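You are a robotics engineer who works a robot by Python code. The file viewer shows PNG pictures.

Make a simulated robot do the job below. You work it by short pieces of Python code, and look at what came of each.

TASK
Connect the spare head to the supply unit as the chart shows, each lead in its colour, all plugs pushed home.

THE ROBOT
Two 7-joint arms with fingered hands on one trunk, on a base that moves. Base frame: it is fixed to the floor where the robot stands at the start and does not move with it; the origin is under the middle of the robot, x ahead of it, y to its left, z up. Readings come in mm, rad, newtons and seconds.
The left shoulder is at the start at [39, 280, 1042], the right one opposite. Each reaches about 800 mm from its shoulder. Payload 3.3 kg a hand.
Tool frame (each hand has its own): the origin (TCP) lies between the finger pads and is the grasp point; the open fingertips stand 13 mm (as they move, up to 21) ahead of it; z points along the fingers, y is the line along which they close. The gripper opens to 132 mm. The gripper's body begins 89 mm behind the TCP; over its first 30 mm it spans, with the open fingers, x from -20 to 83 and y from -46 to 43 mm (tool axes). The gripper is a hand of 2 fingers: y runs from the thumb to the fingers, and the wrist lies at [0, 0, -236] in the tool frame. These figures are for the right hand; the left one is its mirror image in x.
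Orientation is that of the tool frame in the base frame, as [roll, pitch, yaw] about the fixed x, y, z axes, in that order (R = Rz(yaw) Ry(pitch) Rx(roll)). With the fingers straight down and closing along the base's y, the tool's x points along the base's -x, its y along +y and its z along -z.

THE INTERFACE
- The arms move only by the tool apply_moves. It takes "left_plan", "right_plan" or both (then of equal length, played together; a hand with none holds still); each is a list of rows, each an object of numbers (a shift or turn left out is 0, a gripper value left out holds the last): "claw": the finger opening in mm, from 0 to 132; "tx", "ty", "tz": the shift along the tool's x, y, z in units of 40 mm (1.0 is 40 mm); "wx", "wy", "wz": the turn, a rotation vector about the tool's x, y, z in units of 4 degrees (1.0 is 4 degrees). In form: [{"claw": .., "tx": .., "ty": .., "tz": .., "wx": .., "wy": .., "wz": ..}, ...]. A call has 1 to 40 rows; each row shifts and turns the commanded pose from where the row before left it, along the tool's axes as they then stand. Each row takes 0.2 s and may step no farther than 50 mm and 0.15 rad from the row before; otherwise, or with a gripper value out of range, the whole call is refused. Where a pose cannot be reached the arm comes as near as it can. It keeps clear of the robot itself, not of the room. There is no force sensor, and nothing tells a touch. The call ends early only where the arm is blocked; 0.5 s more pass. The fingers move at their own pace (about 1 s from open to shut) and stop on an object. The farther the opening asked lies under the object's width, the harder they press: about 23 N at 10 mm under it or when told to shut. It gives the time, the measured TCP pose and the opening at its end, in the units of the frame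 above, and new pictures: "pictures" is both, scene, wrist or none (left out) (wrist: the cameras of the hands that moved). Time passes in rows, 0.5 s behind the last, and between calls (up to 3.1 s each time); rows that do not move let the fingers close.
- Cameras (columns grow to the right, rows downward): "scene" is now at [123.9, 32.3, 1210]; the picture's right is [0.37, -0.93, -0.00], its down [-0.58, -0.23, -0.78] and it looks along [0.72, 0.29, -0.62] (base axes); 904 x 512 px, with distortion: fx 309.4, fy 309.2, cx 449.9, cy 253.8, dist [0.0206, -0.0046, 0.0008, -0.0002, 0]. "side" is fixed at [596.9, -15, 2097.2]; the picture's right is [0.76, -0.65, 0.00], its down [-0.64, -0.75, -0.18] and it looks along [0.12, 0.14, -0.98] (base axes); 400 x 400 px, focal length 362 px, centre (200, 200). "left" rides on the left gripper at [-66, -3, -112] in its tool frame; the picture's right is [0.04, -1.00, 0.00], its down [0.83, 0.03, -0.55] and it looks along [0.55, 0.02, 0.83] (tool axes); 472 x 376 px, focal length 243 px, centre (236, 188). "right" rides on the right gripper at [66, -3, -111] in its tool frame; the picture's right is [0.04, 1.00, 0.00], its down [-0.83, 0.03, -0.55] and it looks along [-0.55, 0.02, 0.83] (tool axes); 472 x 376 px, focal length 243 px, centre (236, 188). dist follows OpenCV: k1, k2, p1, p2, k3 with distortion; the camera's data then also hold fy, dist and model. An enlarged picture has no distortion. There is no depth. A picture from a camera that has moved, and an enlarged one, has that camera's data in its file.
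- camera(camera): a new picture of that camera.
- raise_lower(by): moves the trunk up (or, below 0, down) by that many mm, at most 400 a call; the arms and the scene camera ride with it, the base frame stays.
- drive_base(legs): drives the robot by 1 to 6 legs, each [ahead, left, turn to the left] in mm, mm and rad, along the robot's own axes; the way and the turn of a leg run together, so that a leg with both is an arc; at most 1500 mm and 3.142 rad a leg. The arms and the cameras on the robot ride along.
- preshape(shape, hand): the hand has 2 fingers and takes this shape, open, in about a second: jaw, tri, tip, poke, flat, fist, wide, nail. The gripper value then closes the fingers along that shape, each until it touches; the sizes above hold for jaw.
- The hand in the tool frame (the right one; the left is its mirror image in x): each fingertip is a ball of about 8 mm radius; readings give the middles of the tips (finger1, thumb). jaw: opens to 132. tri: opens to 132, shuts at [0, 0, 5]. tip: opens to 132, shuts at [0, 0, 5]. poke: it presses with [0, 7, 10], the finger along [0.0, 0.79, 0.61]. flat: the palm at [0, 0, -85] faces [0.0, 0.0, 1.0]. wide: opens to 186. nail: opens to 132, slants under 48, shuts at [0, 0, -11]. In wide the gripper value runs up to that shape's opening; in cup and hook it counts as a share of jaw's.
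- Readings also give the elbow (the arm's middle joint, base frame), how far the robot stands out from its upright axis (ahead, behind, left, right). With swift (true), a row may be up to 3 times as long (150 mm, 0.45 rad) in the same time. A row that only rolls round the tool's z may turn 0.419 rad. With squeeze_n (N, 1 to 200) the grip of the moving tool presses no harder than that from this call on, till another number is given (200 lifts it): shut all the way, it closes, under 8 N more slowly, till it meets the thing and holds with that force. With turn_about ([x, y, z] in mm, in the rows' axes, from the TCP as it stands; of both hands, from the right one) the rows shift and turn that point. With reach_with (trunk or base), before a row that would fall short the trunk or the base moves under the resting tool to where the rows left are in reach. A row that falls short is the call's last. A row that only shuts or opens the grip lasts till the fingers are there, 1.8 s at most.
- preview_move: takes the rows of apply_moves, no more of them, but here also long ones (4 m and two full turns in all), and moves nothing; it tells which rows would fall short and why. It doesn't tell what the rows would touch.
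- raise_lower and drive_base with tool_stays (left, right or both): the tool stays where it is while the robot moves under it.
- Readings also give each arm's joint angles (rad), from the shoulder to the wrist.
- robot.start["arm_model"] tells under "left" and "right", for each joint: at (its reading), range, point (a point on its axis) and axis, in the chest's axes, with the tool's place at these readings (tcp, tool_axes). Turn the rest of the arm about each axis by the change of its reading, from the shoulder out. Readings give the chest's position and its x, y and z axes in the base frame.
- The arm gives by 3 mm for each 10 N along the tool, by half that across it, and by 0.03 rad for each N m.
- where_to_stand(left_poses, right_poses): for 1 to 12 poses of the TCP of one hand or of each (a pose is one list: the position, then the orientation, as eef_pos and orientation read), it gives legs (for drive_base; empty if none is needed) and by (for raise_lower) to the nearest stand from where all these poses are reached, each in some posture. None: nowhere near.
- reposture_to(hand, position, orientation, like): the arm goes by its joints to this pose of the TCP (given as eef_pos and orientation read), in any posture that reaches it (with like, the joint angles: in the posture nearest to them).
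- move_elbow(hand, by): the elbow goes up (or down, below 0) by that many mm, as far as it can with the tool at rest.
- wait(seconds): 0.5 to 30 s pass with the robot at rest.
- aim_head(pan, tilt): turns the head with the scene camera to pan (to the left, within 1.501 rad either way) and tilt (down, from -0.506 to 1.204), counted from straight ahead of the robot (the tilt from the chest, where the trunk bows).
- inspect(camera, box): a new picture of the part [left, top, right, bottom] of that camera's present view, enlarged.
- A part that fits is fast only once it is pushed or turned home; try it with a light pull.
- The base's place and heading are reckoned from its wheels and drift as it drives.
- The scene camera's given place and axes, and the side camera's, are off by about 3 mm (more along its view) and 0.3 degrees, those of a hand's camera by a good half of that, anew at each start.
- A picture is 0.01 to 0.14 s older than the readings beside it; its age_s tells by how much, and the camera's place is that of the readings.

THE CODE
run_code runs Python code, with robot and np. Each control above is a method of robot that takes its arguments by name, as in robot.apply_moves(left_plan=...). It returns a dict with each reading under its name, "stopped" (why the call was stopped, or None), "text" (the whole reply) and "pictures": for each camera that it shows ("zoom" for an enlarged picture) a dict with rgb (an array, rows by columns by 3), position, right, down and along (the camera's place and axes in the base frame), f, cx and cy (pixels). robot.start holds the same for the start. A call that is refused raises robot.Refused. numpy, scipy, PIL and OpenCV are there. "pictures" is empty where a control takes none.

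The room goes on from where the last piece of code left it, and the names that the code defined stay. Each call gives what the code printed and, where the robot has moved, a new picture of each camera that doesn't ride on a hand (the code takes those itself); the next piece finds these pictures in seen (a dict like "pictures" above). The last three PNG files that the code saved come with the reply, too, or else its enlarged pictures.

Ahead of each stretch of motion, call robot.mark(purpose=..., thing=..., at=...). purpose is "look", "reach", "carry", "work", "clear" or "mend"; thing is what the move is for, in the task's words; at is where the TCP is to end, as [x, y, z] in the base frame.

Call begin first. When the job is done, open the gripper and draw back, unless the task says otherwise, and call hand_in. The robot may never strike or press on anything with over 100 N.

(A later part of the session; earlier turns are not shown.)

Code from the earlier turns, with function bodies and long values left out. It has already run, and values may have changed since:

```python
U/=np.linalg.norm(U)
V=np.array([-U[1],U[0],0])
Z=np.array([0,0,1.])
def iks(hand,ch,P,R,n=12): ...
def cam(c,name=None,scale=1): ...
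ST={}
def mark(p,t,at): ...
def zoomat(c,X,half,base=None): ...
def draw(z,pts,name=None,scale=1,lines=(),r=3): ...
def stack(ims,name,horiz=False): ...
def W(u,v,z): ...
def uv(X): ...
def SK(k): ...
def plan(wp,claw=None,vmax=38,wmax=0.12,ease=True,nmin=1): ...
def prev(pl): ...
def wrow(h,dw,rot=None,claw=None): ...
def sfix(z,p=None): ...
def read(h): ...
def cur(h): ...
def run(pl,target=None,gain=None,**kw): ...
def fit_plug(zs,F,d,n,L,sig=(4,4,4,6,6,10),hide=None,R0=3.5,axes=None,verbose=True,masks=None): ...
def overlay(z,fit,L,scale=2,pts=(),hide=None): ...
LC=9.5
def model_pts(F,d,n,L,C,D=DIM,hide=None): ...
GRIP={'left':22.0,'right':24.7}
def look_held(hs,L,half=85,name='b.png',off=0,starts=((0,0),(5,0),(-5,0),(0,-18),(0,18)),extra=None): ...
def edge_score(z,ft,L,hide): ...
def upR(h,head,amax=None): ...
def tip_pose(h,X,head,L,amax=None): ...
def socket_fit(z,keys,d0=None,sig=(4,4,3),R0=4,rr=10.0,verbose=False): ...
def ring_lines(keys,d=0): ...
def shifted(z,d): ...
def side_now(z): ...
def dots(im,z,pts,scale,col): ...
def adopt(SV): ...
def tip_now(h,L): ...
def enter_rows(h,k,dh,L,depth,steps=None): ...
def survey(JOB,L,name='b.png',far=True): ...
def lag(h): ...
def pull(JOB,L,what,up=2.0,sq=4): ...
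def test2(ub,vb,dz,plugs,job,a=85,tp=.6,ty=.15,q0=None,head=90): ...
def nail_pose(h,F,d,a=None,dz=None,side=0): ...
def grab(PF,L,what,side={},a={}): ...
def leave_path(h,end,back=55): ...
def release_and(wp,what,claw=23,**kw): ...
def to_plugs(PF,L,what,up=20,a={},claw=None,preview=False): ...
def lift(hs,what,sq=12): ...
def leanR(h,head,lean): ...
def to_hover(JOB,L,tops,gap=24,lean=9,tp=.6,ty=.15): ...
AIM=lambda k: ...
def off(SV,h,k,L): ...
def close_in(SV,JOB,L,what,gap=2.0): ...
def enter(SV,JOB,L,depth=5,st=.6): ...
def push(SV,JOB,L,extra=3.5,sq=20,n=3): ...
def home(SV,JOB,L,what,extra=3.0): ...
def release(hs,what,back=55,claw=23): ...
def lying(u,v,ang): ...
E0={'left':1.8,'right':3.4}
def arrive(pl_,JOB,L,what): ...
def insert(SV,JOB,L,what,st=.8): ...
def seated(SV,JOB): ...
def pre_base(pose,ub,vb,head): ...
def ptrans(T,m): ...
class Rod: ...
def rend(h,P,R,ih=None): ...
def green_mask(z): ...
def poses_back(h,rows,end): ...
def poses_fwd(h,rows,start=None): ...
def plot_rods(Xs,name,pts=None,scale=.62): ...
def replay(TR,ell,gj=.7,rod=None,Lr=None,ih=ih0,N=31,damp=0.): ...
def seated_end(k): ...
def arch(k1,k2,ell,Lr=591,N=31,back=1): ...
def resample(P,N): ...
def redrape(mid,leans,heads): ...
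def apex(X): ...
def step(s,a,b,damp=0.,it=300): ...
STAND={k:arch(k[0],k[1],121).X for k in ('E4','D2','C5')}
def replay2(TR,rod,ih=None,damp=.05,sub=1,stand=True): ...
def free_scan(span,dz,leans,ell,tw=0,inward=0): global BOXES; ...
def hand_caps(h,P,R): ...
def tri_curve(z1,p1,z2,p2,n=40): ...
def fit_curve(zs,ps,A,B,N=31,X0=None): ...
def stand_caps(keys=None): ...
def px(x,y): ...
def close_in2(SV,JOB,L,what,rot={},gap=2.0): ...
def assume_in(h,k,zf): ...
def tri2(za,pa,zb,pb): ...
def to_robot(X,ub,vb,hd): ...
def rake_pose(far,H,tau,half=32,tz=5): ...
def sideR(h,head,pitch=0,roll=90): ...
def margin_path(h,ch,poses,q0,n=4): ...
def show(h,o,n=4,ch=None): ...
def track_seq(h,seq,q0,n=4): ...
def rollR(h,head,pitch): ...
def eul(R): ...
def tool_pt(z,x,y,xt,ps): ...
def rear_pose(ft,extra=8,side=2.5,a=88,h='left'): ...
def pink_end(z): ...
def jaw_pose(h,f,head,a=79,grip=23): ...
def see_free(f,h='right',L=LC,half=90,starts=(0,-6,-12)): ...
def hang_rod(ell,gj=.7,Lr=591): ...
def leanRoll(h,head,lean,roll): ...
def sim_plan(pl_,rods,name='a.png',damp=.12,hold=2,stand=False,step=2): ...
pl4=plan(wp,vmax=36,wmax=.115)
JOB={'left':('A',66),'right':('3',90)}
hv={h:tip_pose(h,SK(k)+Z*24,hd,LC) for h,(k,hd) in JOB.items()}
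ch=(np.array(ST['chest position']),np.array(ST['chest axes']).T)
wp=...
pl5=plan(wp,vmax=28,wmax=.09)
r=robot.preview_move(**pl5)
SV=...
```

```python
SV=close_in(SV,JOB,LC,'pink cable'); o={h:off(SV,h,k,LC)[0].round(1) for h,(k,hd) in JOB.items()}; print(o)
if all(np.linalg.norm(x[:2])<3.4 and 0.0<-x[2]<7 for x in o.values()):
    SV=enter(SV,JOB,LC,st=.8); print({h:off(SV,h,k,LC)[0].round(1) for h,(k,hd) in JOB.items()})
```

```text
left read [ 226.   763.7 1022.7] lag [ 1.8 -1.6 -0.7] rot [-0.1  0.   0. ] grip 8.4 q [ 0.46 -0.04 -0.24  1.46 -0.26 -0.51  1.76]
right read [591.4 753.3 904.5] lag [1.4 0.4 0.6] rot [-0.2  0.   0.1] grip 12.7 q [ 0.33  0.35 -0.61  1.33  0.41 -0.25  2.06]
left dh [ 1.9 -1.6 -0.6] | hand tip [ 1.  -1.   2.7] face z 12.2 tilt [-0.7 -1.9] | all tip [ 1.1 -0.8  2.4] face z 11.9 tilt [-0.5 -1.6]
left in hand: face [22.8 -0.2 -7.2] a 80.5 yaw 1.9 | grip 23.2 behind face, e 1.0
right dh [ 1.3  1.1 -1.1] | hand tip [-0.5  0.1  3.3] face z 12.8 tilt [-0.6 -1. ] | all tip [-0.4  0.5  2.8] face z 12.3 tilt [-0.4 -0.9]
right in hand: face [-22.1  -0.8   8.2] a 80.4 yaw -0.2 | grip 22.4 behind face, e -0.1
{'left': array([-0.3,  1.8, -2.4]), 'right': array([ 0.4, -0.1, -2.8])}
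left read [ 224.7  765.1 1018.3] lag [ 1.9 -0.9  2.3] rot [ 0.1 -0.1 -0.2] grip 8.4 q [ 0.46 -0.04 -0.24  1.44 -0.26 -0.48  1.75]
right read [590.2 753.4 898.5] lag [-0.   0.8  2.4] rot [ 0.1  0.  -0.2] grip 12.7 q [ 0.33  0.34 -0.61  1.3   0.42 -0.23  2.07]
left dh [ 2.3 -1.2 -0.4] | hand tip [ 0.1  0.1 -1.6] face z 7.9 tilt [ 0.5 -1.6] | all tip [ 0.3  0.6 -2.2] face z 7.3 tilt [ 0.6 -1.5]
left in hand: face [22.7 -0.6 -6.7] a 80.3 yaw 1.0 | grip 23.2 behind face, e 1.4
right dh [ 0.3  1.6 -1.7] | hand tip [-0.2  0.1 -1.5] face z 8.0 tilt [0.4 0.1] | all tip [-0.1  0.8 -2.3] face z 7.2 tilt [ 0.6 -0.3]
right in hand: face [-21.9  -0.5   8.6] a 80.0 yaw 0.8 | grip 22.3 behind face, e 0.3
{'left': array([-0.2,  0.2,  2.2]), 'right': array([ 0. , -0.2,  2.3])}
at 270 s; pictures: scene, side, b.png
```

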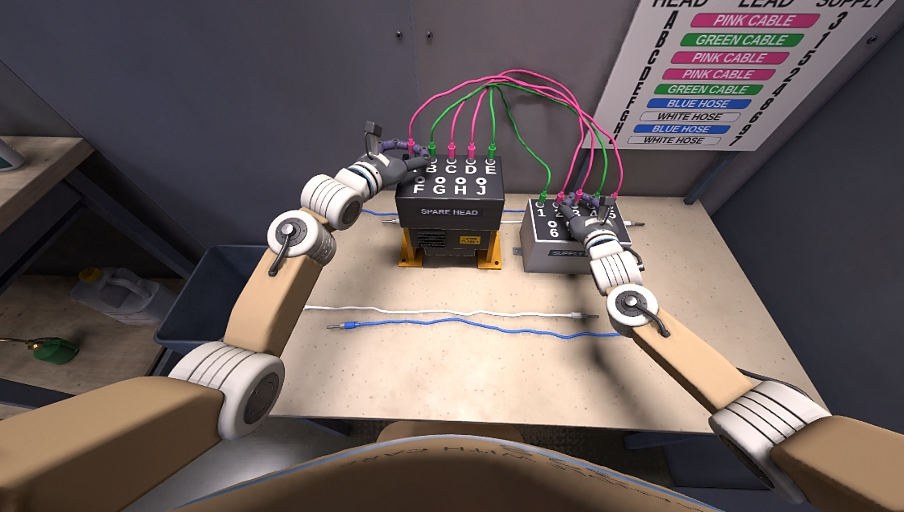

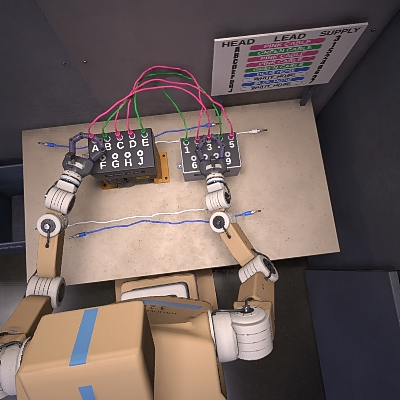

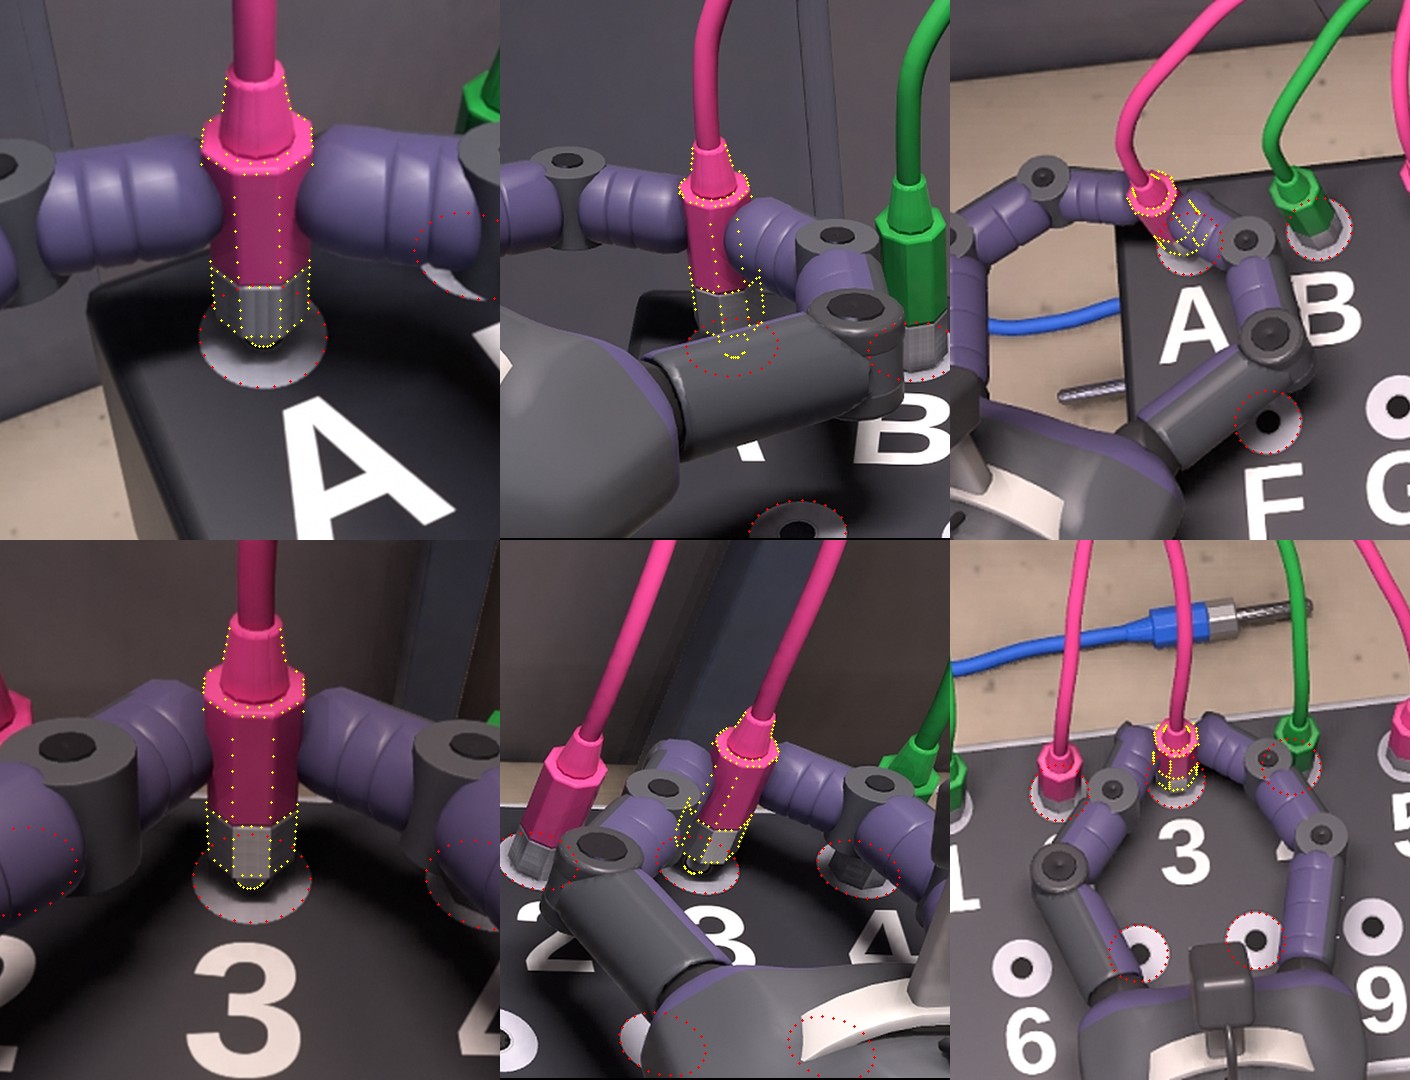

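```python
CL={'left':0,'right':2.5}
def push(SV,JOB,L,extra=3.5,sq=20,n=3,latg=1.):
    pl_={}
    for h,(k,hd) in JOB.items():
        F,d,n_=SV[h]['f3']; g=F-d*GRIP[h]-AIM(k); lat=-(g-Z*g[2])*latg; dz=F[2]-SK(k)[2]+extra
        pl_[h+'_plan']=[wrow(h,-Z*dz/n+(lat if i==0 else 0),claw=CL[h]) for i in range(n)]
    run(pl_,squeeze_n=sq); return survey(JOB,L)
def pull(JOB,L,what,up=2.0,sq=4):
    mark('work',what,read(list(JOB)[0])[0]+Z*up)
    run({h+'_plan':[wrow(h,Z*lag(h)[2]*.7,claw=CL[h]),wrow(h,Z*(lag(h)[2]*.3+up))] for h in JOB},squeeze_n=sq)
    return survey(JOB,L)
SV=push(SV,JOB,LC,3.2,latg=.5); print(seated(SV,JOB),ST['right_fingertips'])
```

```text
left read [ 224.2  765.4 1014.4] lag [ 1.4 -0.2  8.9] rot [ 0.3 -0.2  0. ] grip 8.4 q [ 0.47 -0.04 -0.24  1.41 -0.26 -0.45  1.75]
right read [590.3 753.4 892. ] lag [-0.1  1.   6.3] rot [ 0.5  0.1 -0.1] grip 12.5 q [ 0.33  0.32 -0.61  1.25  0.42 -0.18  2.07]
left dh [ 2.  -0.7 -0.1] | hand tip [-0.  -0.2 -5.6] face z 3.9 tilt [ 0.9 -1.9] | all tip [ 0.2  0.2 -5.7] face z 3.8 tilt [ 1.4 -0.9]
left in hand: face [21.9 -0.6 -7.3] a 79.5 yaw 0.4 | grip 22.4 behind face, e 0.7
right dh [ 0.1  1.5 -1.9] | hand tip [-0.2  0.6 -7.2] face z 2.3 tilt [-0.4  1.1] | all tip [-0.1  0.9 -8. ] face z 1.5 tilt [-0.2  0.2]
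right in hand: face [-21.3  -0.6   8.4] a 79.9 yaw 0.1 | grip 21.6 behind face, e 0.1
{'left': 3.76, 'right': 2.11} [[0.7, 12.0, 3.6], [-0.1, -12.1, 2.8]]
at 271 s; pictures: scene, side, b.png
```

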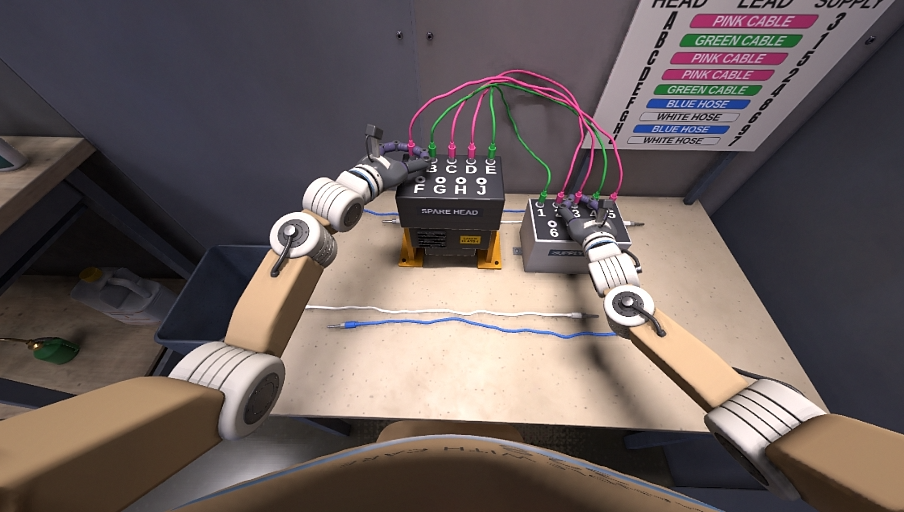

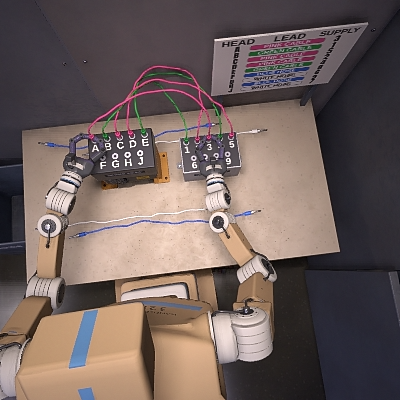

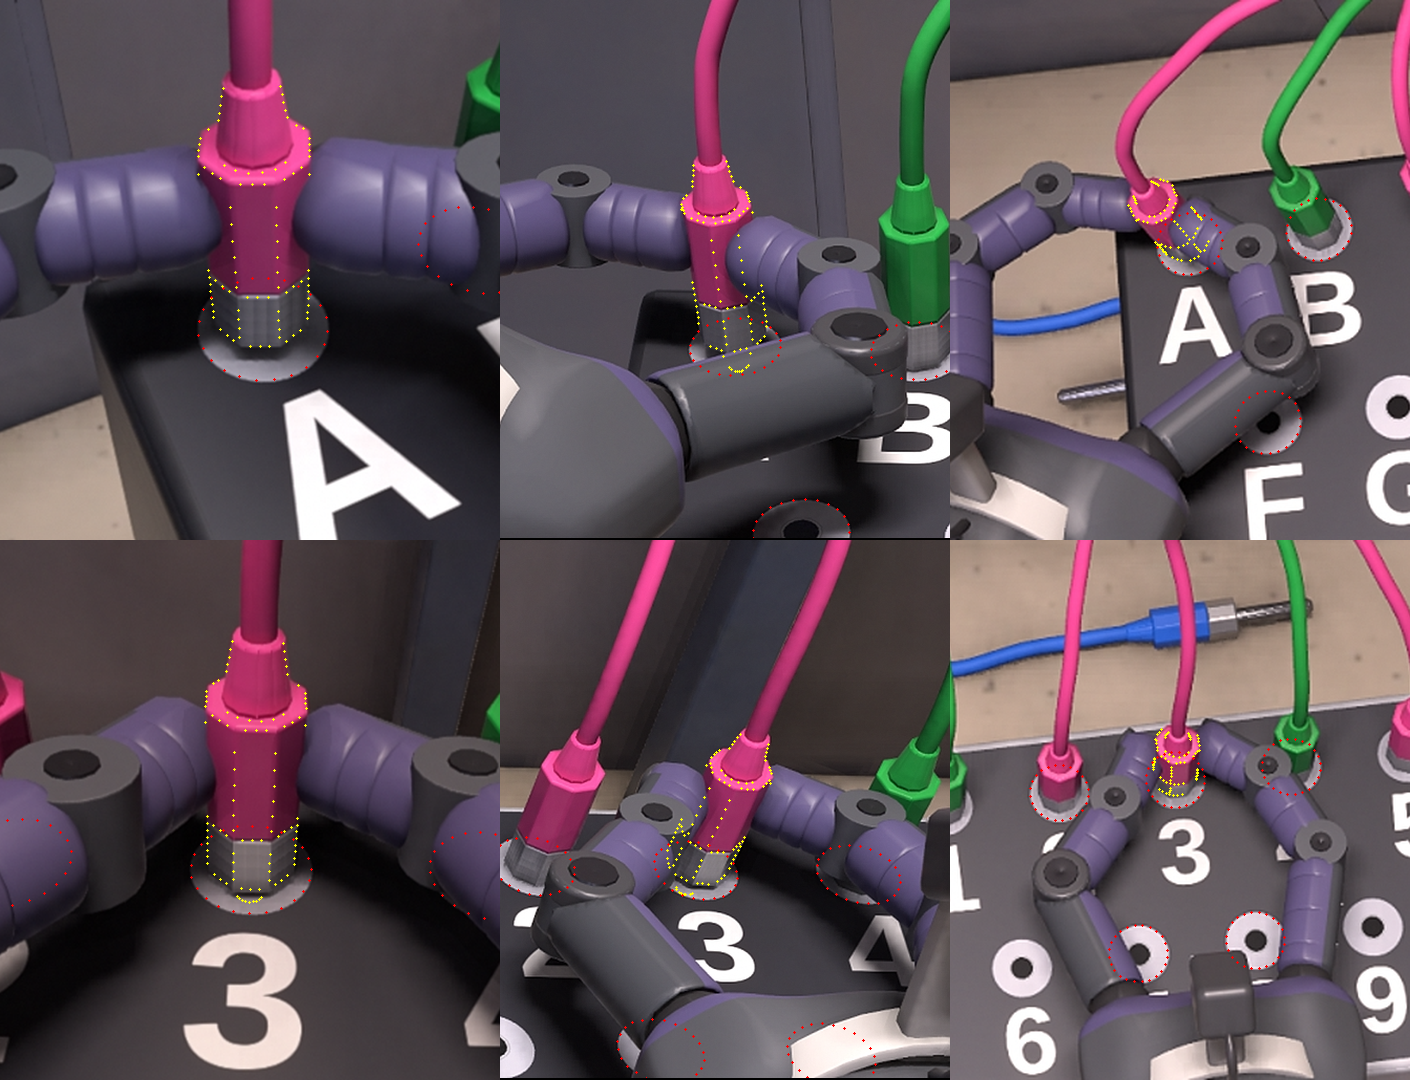

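```python
run({'left_plan':[wrow('left',-Z*2.3,claw=0),wrow('left',-Z*2.3)],'right_plan':[wrow('right',-Z*1.8,claw=2.5),wrow('right',-Z*1.8)]},squeeze_n=20); SV=survey(JOB,LC); print(seated(SV,JOB))
```

```text
left read [ 224.3  764.8 1010.5] lag [ 1.4 -0.7  9.6] rot [ 0.4 -0.2 -0.2] grip 8.4 q [ 0.46 -0.04 -0.24  1.4  -0.25 -0.44  1.74]
right read [591.  752.9 890.2] lag [0.5 0.4 8.1] rot [ 1.  -0.1 -0.2] grip 12.5 q [ 0.34  0.31 -0.61  1.23  0.43 -0.16  2.07]
left dh [ 1.5 -0.8  0.2] | hand tip [ 0.3  0.2 -9.3] face z 0.2 tilt [0.9 0.2] | all tip [ 0.4  0.5 -9.6] face z -0.1 tilt [0.9 0.4]
left in hand: face [21.5 -0.3 -6.9] a 78.8 yaw 1.4 | grip 22.1 behind face, e 0.8
right dh [ 0.9  1.4 -1.8] | hand tip [-0.1 -0.2 -9.3] face z 0.2 tilt [-0.2 -0.4] | all tip [-0.   0.2 -9.5] face z -0.0 tilt [-0.   0.2]
right in hand: face [-21.   -0.5   7.9] a 80.5 yaw 0.0 | grip 21.3 behind face, e -0.1
{'left': 0.16, 'right': -0.12}
at 276 s; pictures: scene, side, b.png
```

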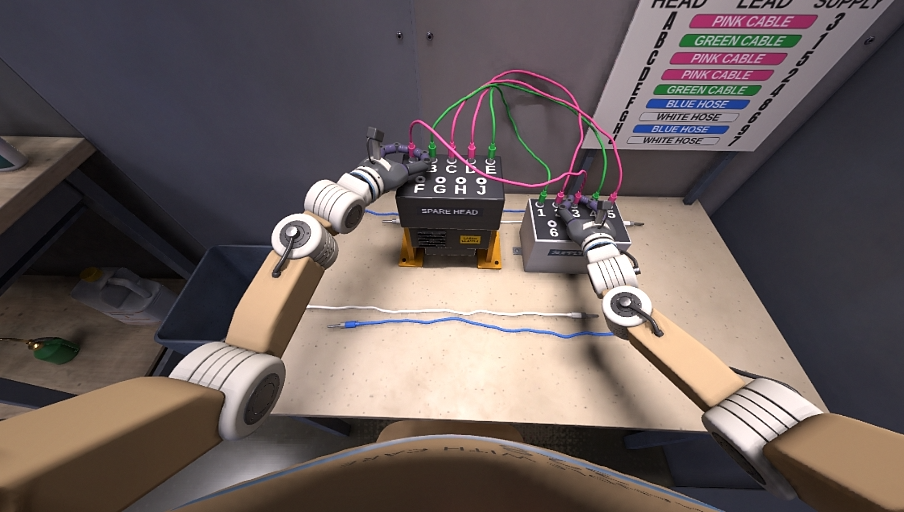

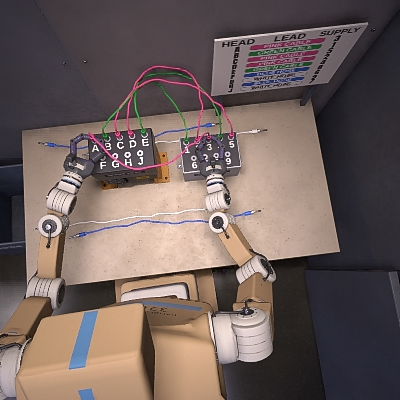

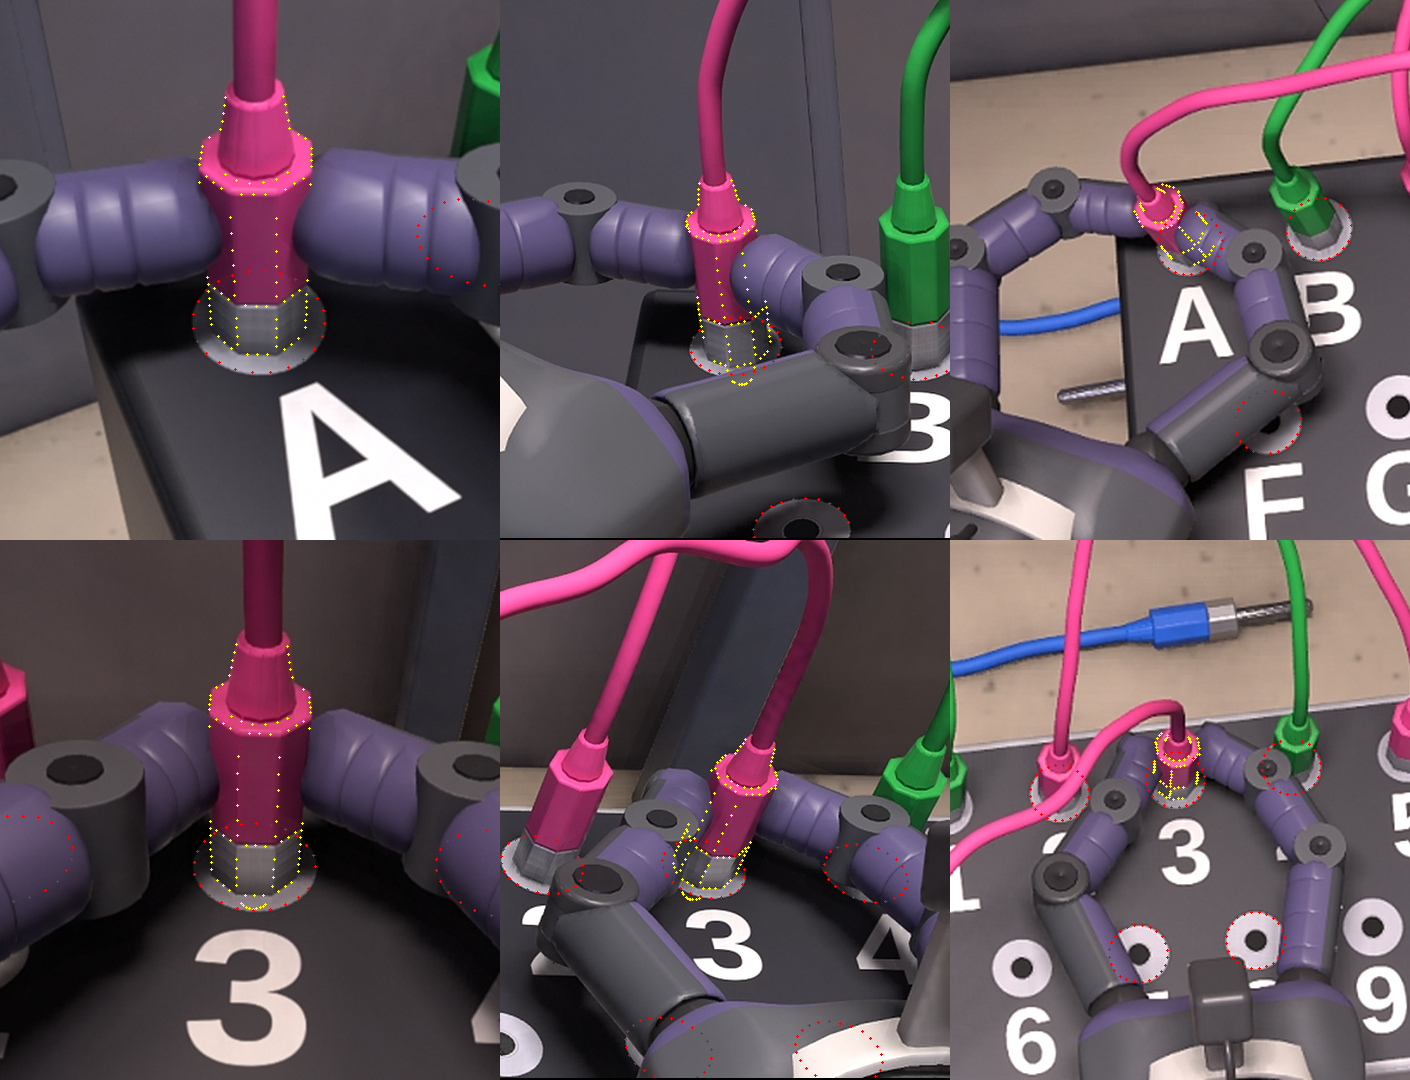

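```python
SV=pull(JOB,LC,'pink cable'); print(seated(SV,JOB))
b0=sfix(cam('scene')); z1=sfix(zoomat('scene',W(410,700,1000),135,b0)); z2=side_now(zoomat('side',W(410,720,1000),80,side_now(cam('side'))))
draw(z1,[],'a.png',scale=1.5); draw(z2,[],'c.png',scale=2.4)
```

```text
left read [ 223.   763.5 1012.5] lag [ 0.1 -2.1 -0. ] rot [-0.1  0.  -0.1] grip 8.4 q [ 0.45 -0.04 -0.23  1.44 -0.26 -0.48  1.75]
right read [590.8 752.4 891.6] lag [ 0.3 -0.  -0.6] rot [-0.1 -0.3  0. ] grip 12.5 q [ 0.32  0.33 -0.61  1.28  0.42 -0.21  2.06]
left dh [ 0.9 -1.5  0.6] | hand tip [ 0.2 -0.1 -8.8] face z 0.7 tilt [0.7 0. ] | all tip [ 0.4  0.4 -9.5] face z -0.0 tilt [ 0.6 -0.1]
left in hand: face [23.  -0.5 -5.6] a 78.7 yaw 1.5 | grip 23.8 behind face, e 1.8
right dh [ 0.3  1.3 -1.9] | hand tip [-0.1 -0.4 -8.8] face z 0.7 tilt [-0.1  0.3] | all tip [-0.1  0.2 -9.4] face z 0.1 tilt [0.1 0.3]
right in hand: face [-22.2  -1.    8.8] a 79.3 yaw -0.0 | grip 22.6 behind face, e 0.2
{'left': 0.17, 'right': -0.03}
at 277 s; pictures: scene, side, b.png, a.png, c.png
```

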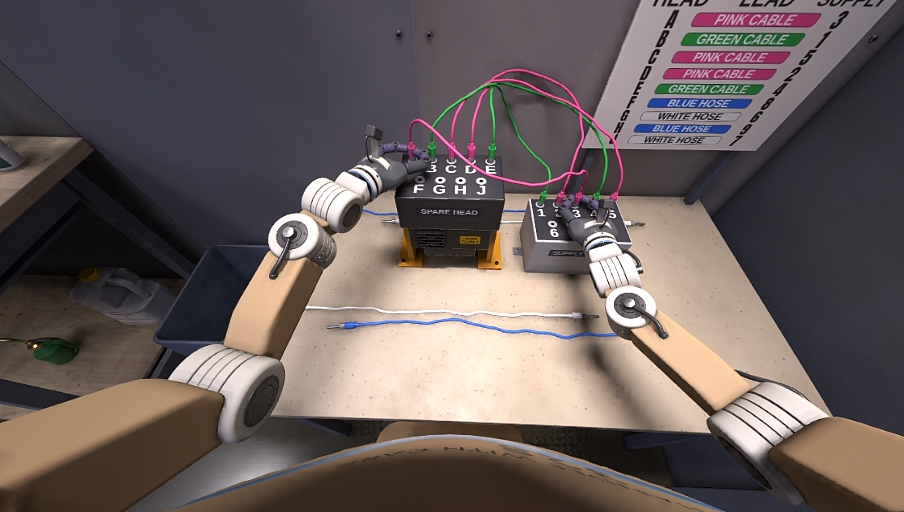

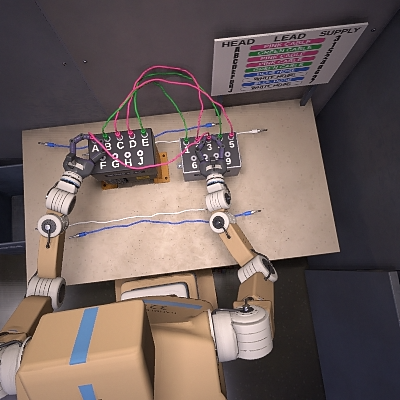

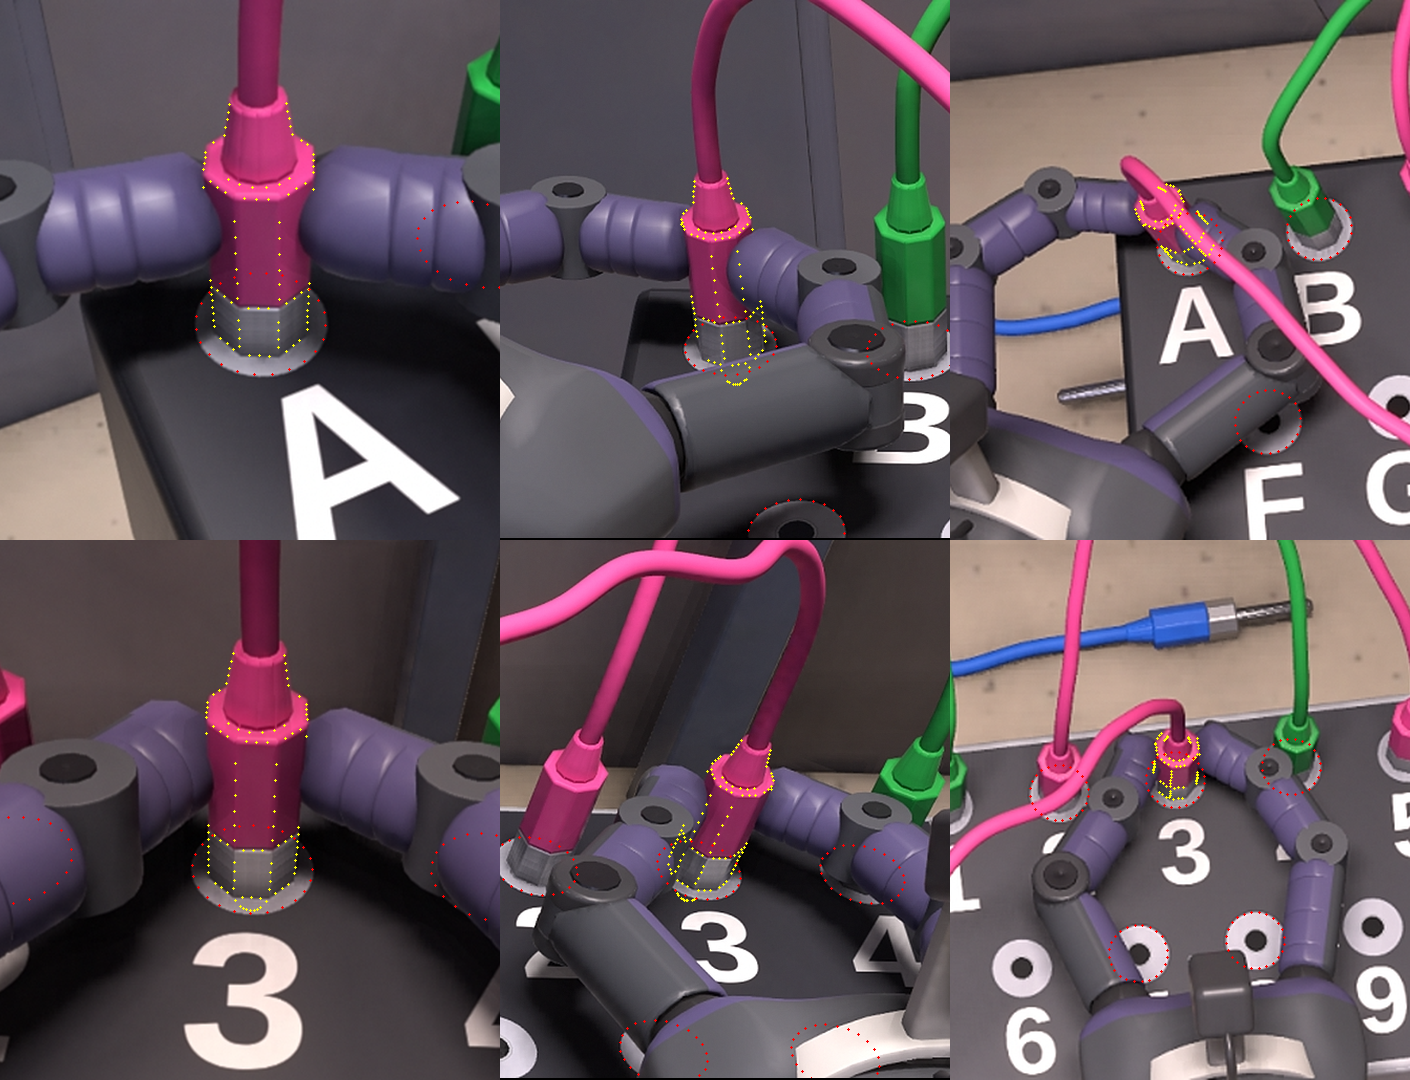

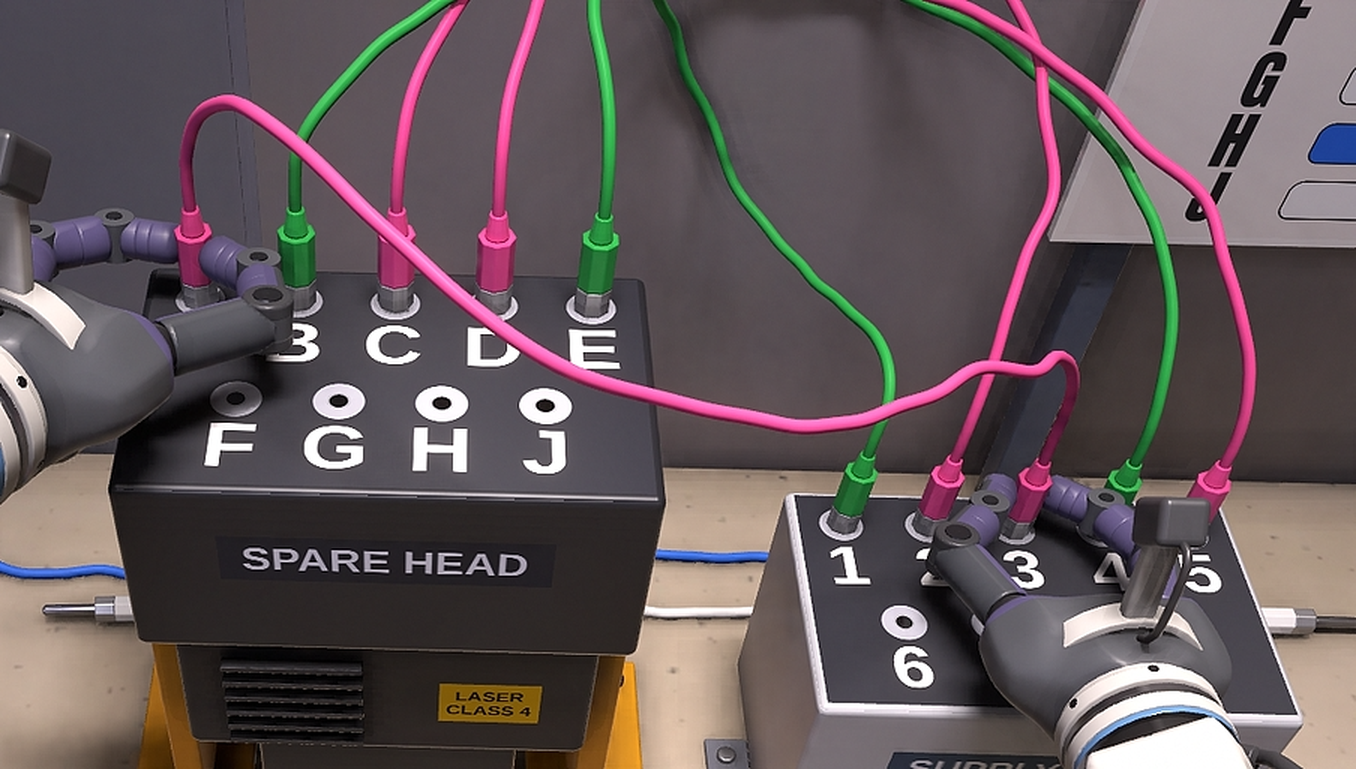

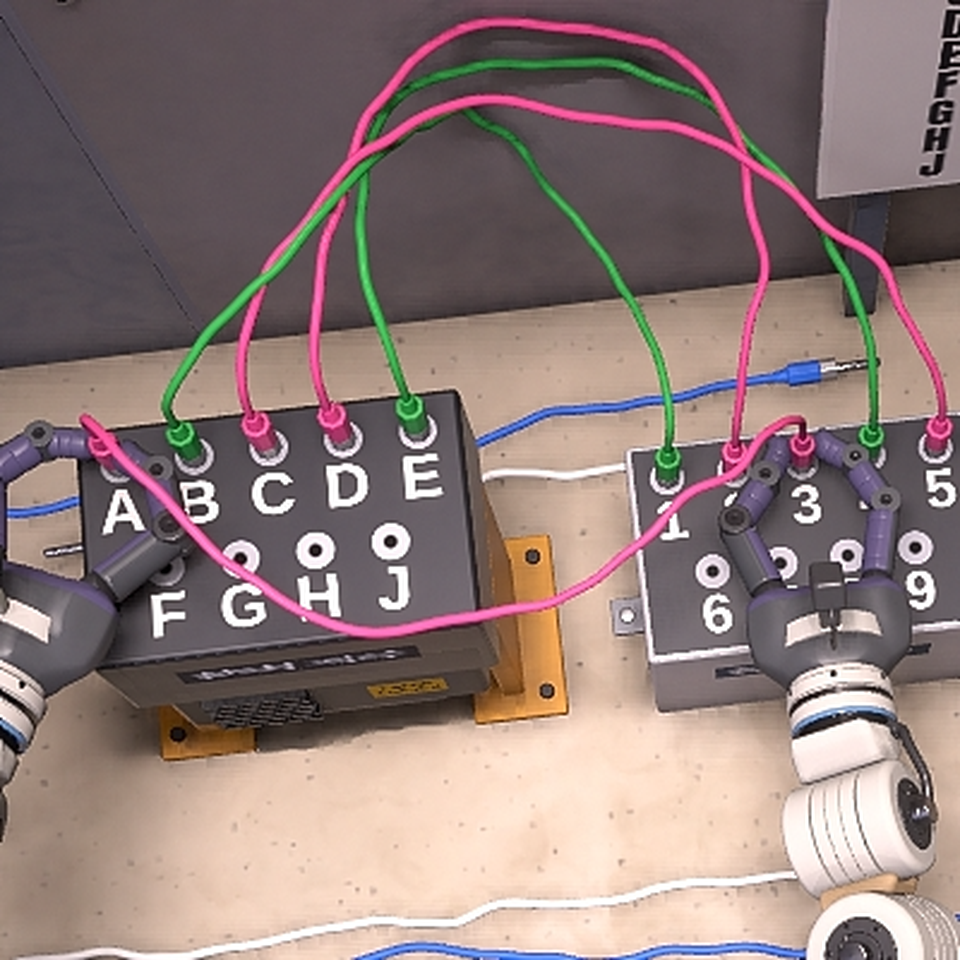

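```python
p1=np.array([(188,210),(189,140),(225,101),(280,130),(350,200),(420,262),(500,330),(580,376),(680,405),(800,426),(880,413),(940,391),(985,367),(1030,369),(1062,358),(1070,400),(1044,462)])/1.5
p2=np.array([(97,436),(85,417),(115,450),(160,500),(205,548),(250,580),(320,618),(385,632),(460,618),(550,602),(620,560),(680,502),(730,475),(765,432),(797,419),(803,440)])/2.4
A_,B_=seated_end('A')[0],seated_end('3')[0]
X0,_=resample([A_,[230,740,1085],[290,665,1085],[370,615,1065],[470,650,1010],[550,730,985],[585,752,960],B_],31)
XA=fit_curve([z1,z2],[p1,p2],A_,B_,X0=X0); print(XA.round(0).tolist())
for ell in (115,122,130): print(ell,apex(arch('A','3',ell,back=-1).X),apex(arch('A','3',ell,back=1).X),apex(XA))
z3=sfix(zoomat('scene',W(440,850,1060),150,b0)); draw(z3,[],'a.png',scale=1.5)
```

```text
len 589.9074334294597 rms 0.5671002106679451
[[219.0, 755.0, 1032.0], [219.0, 755.0, 1053.0], [225.0, 747.0, 1072.0], [234.0, 735.0, 1088.0], [245.0, 720.0, 1100.0], [258.0, 703.0, 1104.0], [271.0, 685.0, 1104.0], [283.0, 668.0, 1102.0], [296.0, 655.0, 1099.0], [309.0, 644.0, 1093.0], [323.0, 634.0, 1086.0], [338.0, 627.0, 1078.0], [355.0, 624.0, 1069.0], [374.0, 625.0, 1060.0], [392.0, 629.0, 1052.0], [409.0, 632.0, 1044.0], [424.0, 634.0, 1039.0], [439.0, 637.0, 1035.0], [452.0, 642.0, 1032.0], [465.0, 650.0, 1028.0], [477.0, 660.0, 1023.0], [489.0, 671.0, 1016.0], [501.0, 683.0, 1012.0], [516.0, 694.0, 1011.0], [534.0, 703.0, 1006.0], [549.0, 716.0, 997.0], [562.0, 732.0, 988.0], [576.0, 743.0, 975.0], [585.0, 749.0, 956.0], [590.0, 752.0, 935.0], [590.0, 756.0, 912.0]]
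115 [ 398.  618. 1004.] [ 398.  893. 1004.] [ 404.  636. 1050.]
122 [ 412.  627. 1051.] [ 412.  883. 1051.] [ 404.  636. 1050.]
130 [ 432.  679. 1114.] [ 431.  832. 1114.] [ 404.  636. 1050.]
at 277 s; pictures: a.png
```

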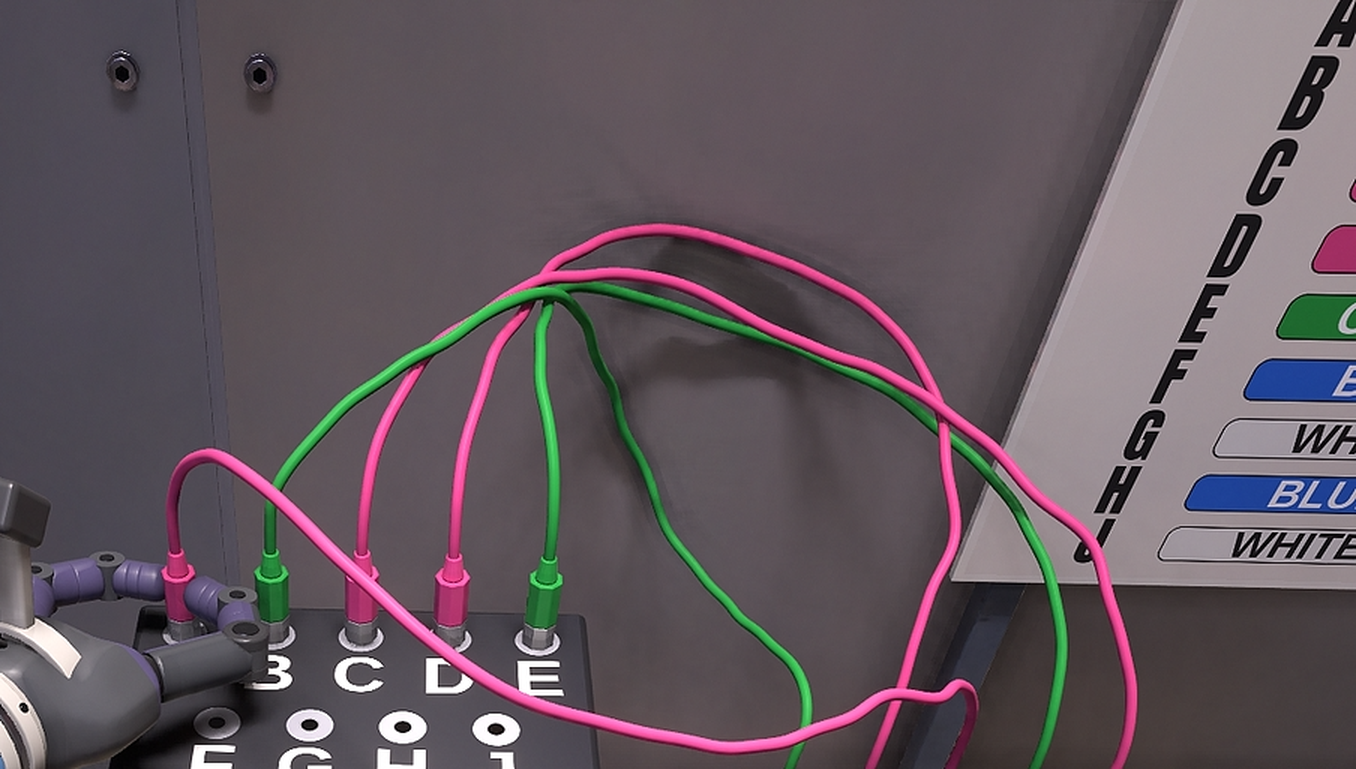

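```python
a,b=seated_end('A'),seated_end('3'); r=Rod(XA,122); r.ds=591/30; r.off=0; r.phi=r.twist(XA,a,b); r.off=r.phi; r.phi=0.; r.step(a,b); Xs=[]
for vv in range(610,880,15):
    r.caps=np.array([[440,vv-25,900,440,vv-25,1300,25.]]); r.step(a,b,damp=.3); X=r.step(a,b,damp=.3); Xs.append(X.copy()); i=np.argmin(np.abs(X[:,0]-440)); print(vv,X[i].round(0),end=' | ')
plot_rods(Xs,'a.png',np.vstack(list(STAND.values())))
```

```text
610 [ 441.  621. 1028.] | 625 [ 437.  628. 1030.] | 640 [ 447.  648. 1031.] | 655 [ 441.  661. 1035.] | 670 [ 438.  675. 1042.] | 685 [ 437.  690. 1051.] | 700 [ 448.  709. 1074.] | 715 [ 441.  718. 1122.] | 730 [ 437.  733. 1140.] | 745 [ 441.  748. 1142.] | 760 [ 443.  763. 1142.] | 775 [ 443.  778. 1140.] | 790 [ 442.  795. 1137.] | 805 [ 441.  811. 1131.] | 820 [ 439.  827. 1124.] | 835 [ 436.  842. 1114.] | 850 [ 433.  857. 1103.] | 865 [ 447.  870. 1082.] |
at 277 s; pictures: a.png
```

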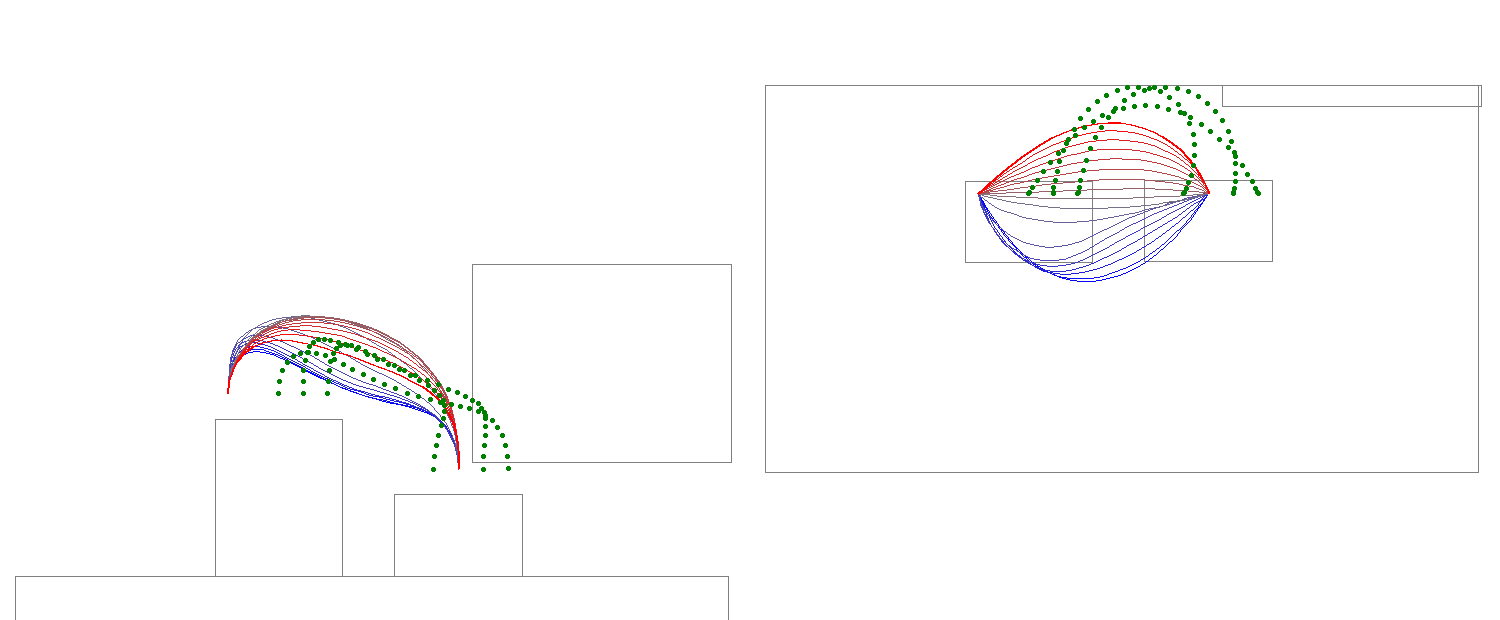

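```python
LH=30
b0=sfix(cam('scene')); zl=sfix(zoomat('scene',W(-55,532,745),50,b0)); zr=sfix(zoomat('scene',W(605,532,745),50,b0)); stack([draw(zl,[]),draw(zr,[])],'a.png')
PF={'left':fit_plug([zl],*lying(-63,532,180),LH,sig=(4,4,.3,.3,4,3),R0=4),'right':lying(610,532,0)}; print(uv(PF['left'][0]),np.degrees(np.arctan2(PF['left'][1]@V,PF['left'][1]@U)))
overlay(zl,PF['left'],LH,scale=1).save('b.png')
gl=nail_pose('left',*PF['left'][:2]); lp=leave_path('left',(gl[0]+Z*20,gl[1])); print([uv(p[0]).round(0) for p in lp])
pl4=plan({'left':lp}); prev(pl4)
S2=(317.6,136.5,218,91.5); _=track_seq('left',[(S2,cur('left'))]+[(S2,p) for p in lp],ST['left_joint angles'])
```

```text
fit dp [-4.2  1.8 -0.   0.   0.2  0.4] n [45] rms 0.69
[-58.83 530.14 745.26] -179.81772679334273
[array([ 200.,  715., 1024.]), array([ 129.,  585., 1034.]), array([ 46., 558., 909.]), array([-37., 531., 754.])]
rows 21 | every row is in reach
left fingertips at the last pose, as now bent (base frame): [[245.0, 465.0, 766.0], [232.0, 443.0, 767.0]]
   0 [ 223.  766. 1013.] [ 0.48  0.02 -0.33  1.42 -0.21 -0.44  1.82] m 0.37 e 0.0 elbow [  37.  304. 1012.]
   1 [ 200.  715. 1024.] [ 0.33  0.13 -0.33  1.72 -0.24 -0.55  1.92] m 0.45 e 0.0 elbow [  7. 265. 994.]
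   2 [ 129.  585. 1034.] [ 0.58  0.79 -0.3   1.85 -1.15  0.02  2.59] m 0.31 e 0.0 elbow [-166.  281. 1096.]
   3 [ 46. 558. 909.] [ 1.25  0.84 -1.32  1.38 -1.23  0.24  2.18] m 0.24 e 0.0 elbow [-167.  350. 1195.]
   4 [-37. 531. 754.] [ 1.23  0.58 -1.83  1.19 -1.08 -0.17  2.17] m 0.28 e 0.0 elbow [-106.  387. 1164.]
at 277 s; pictures: scene, side, a.png, b.png
```

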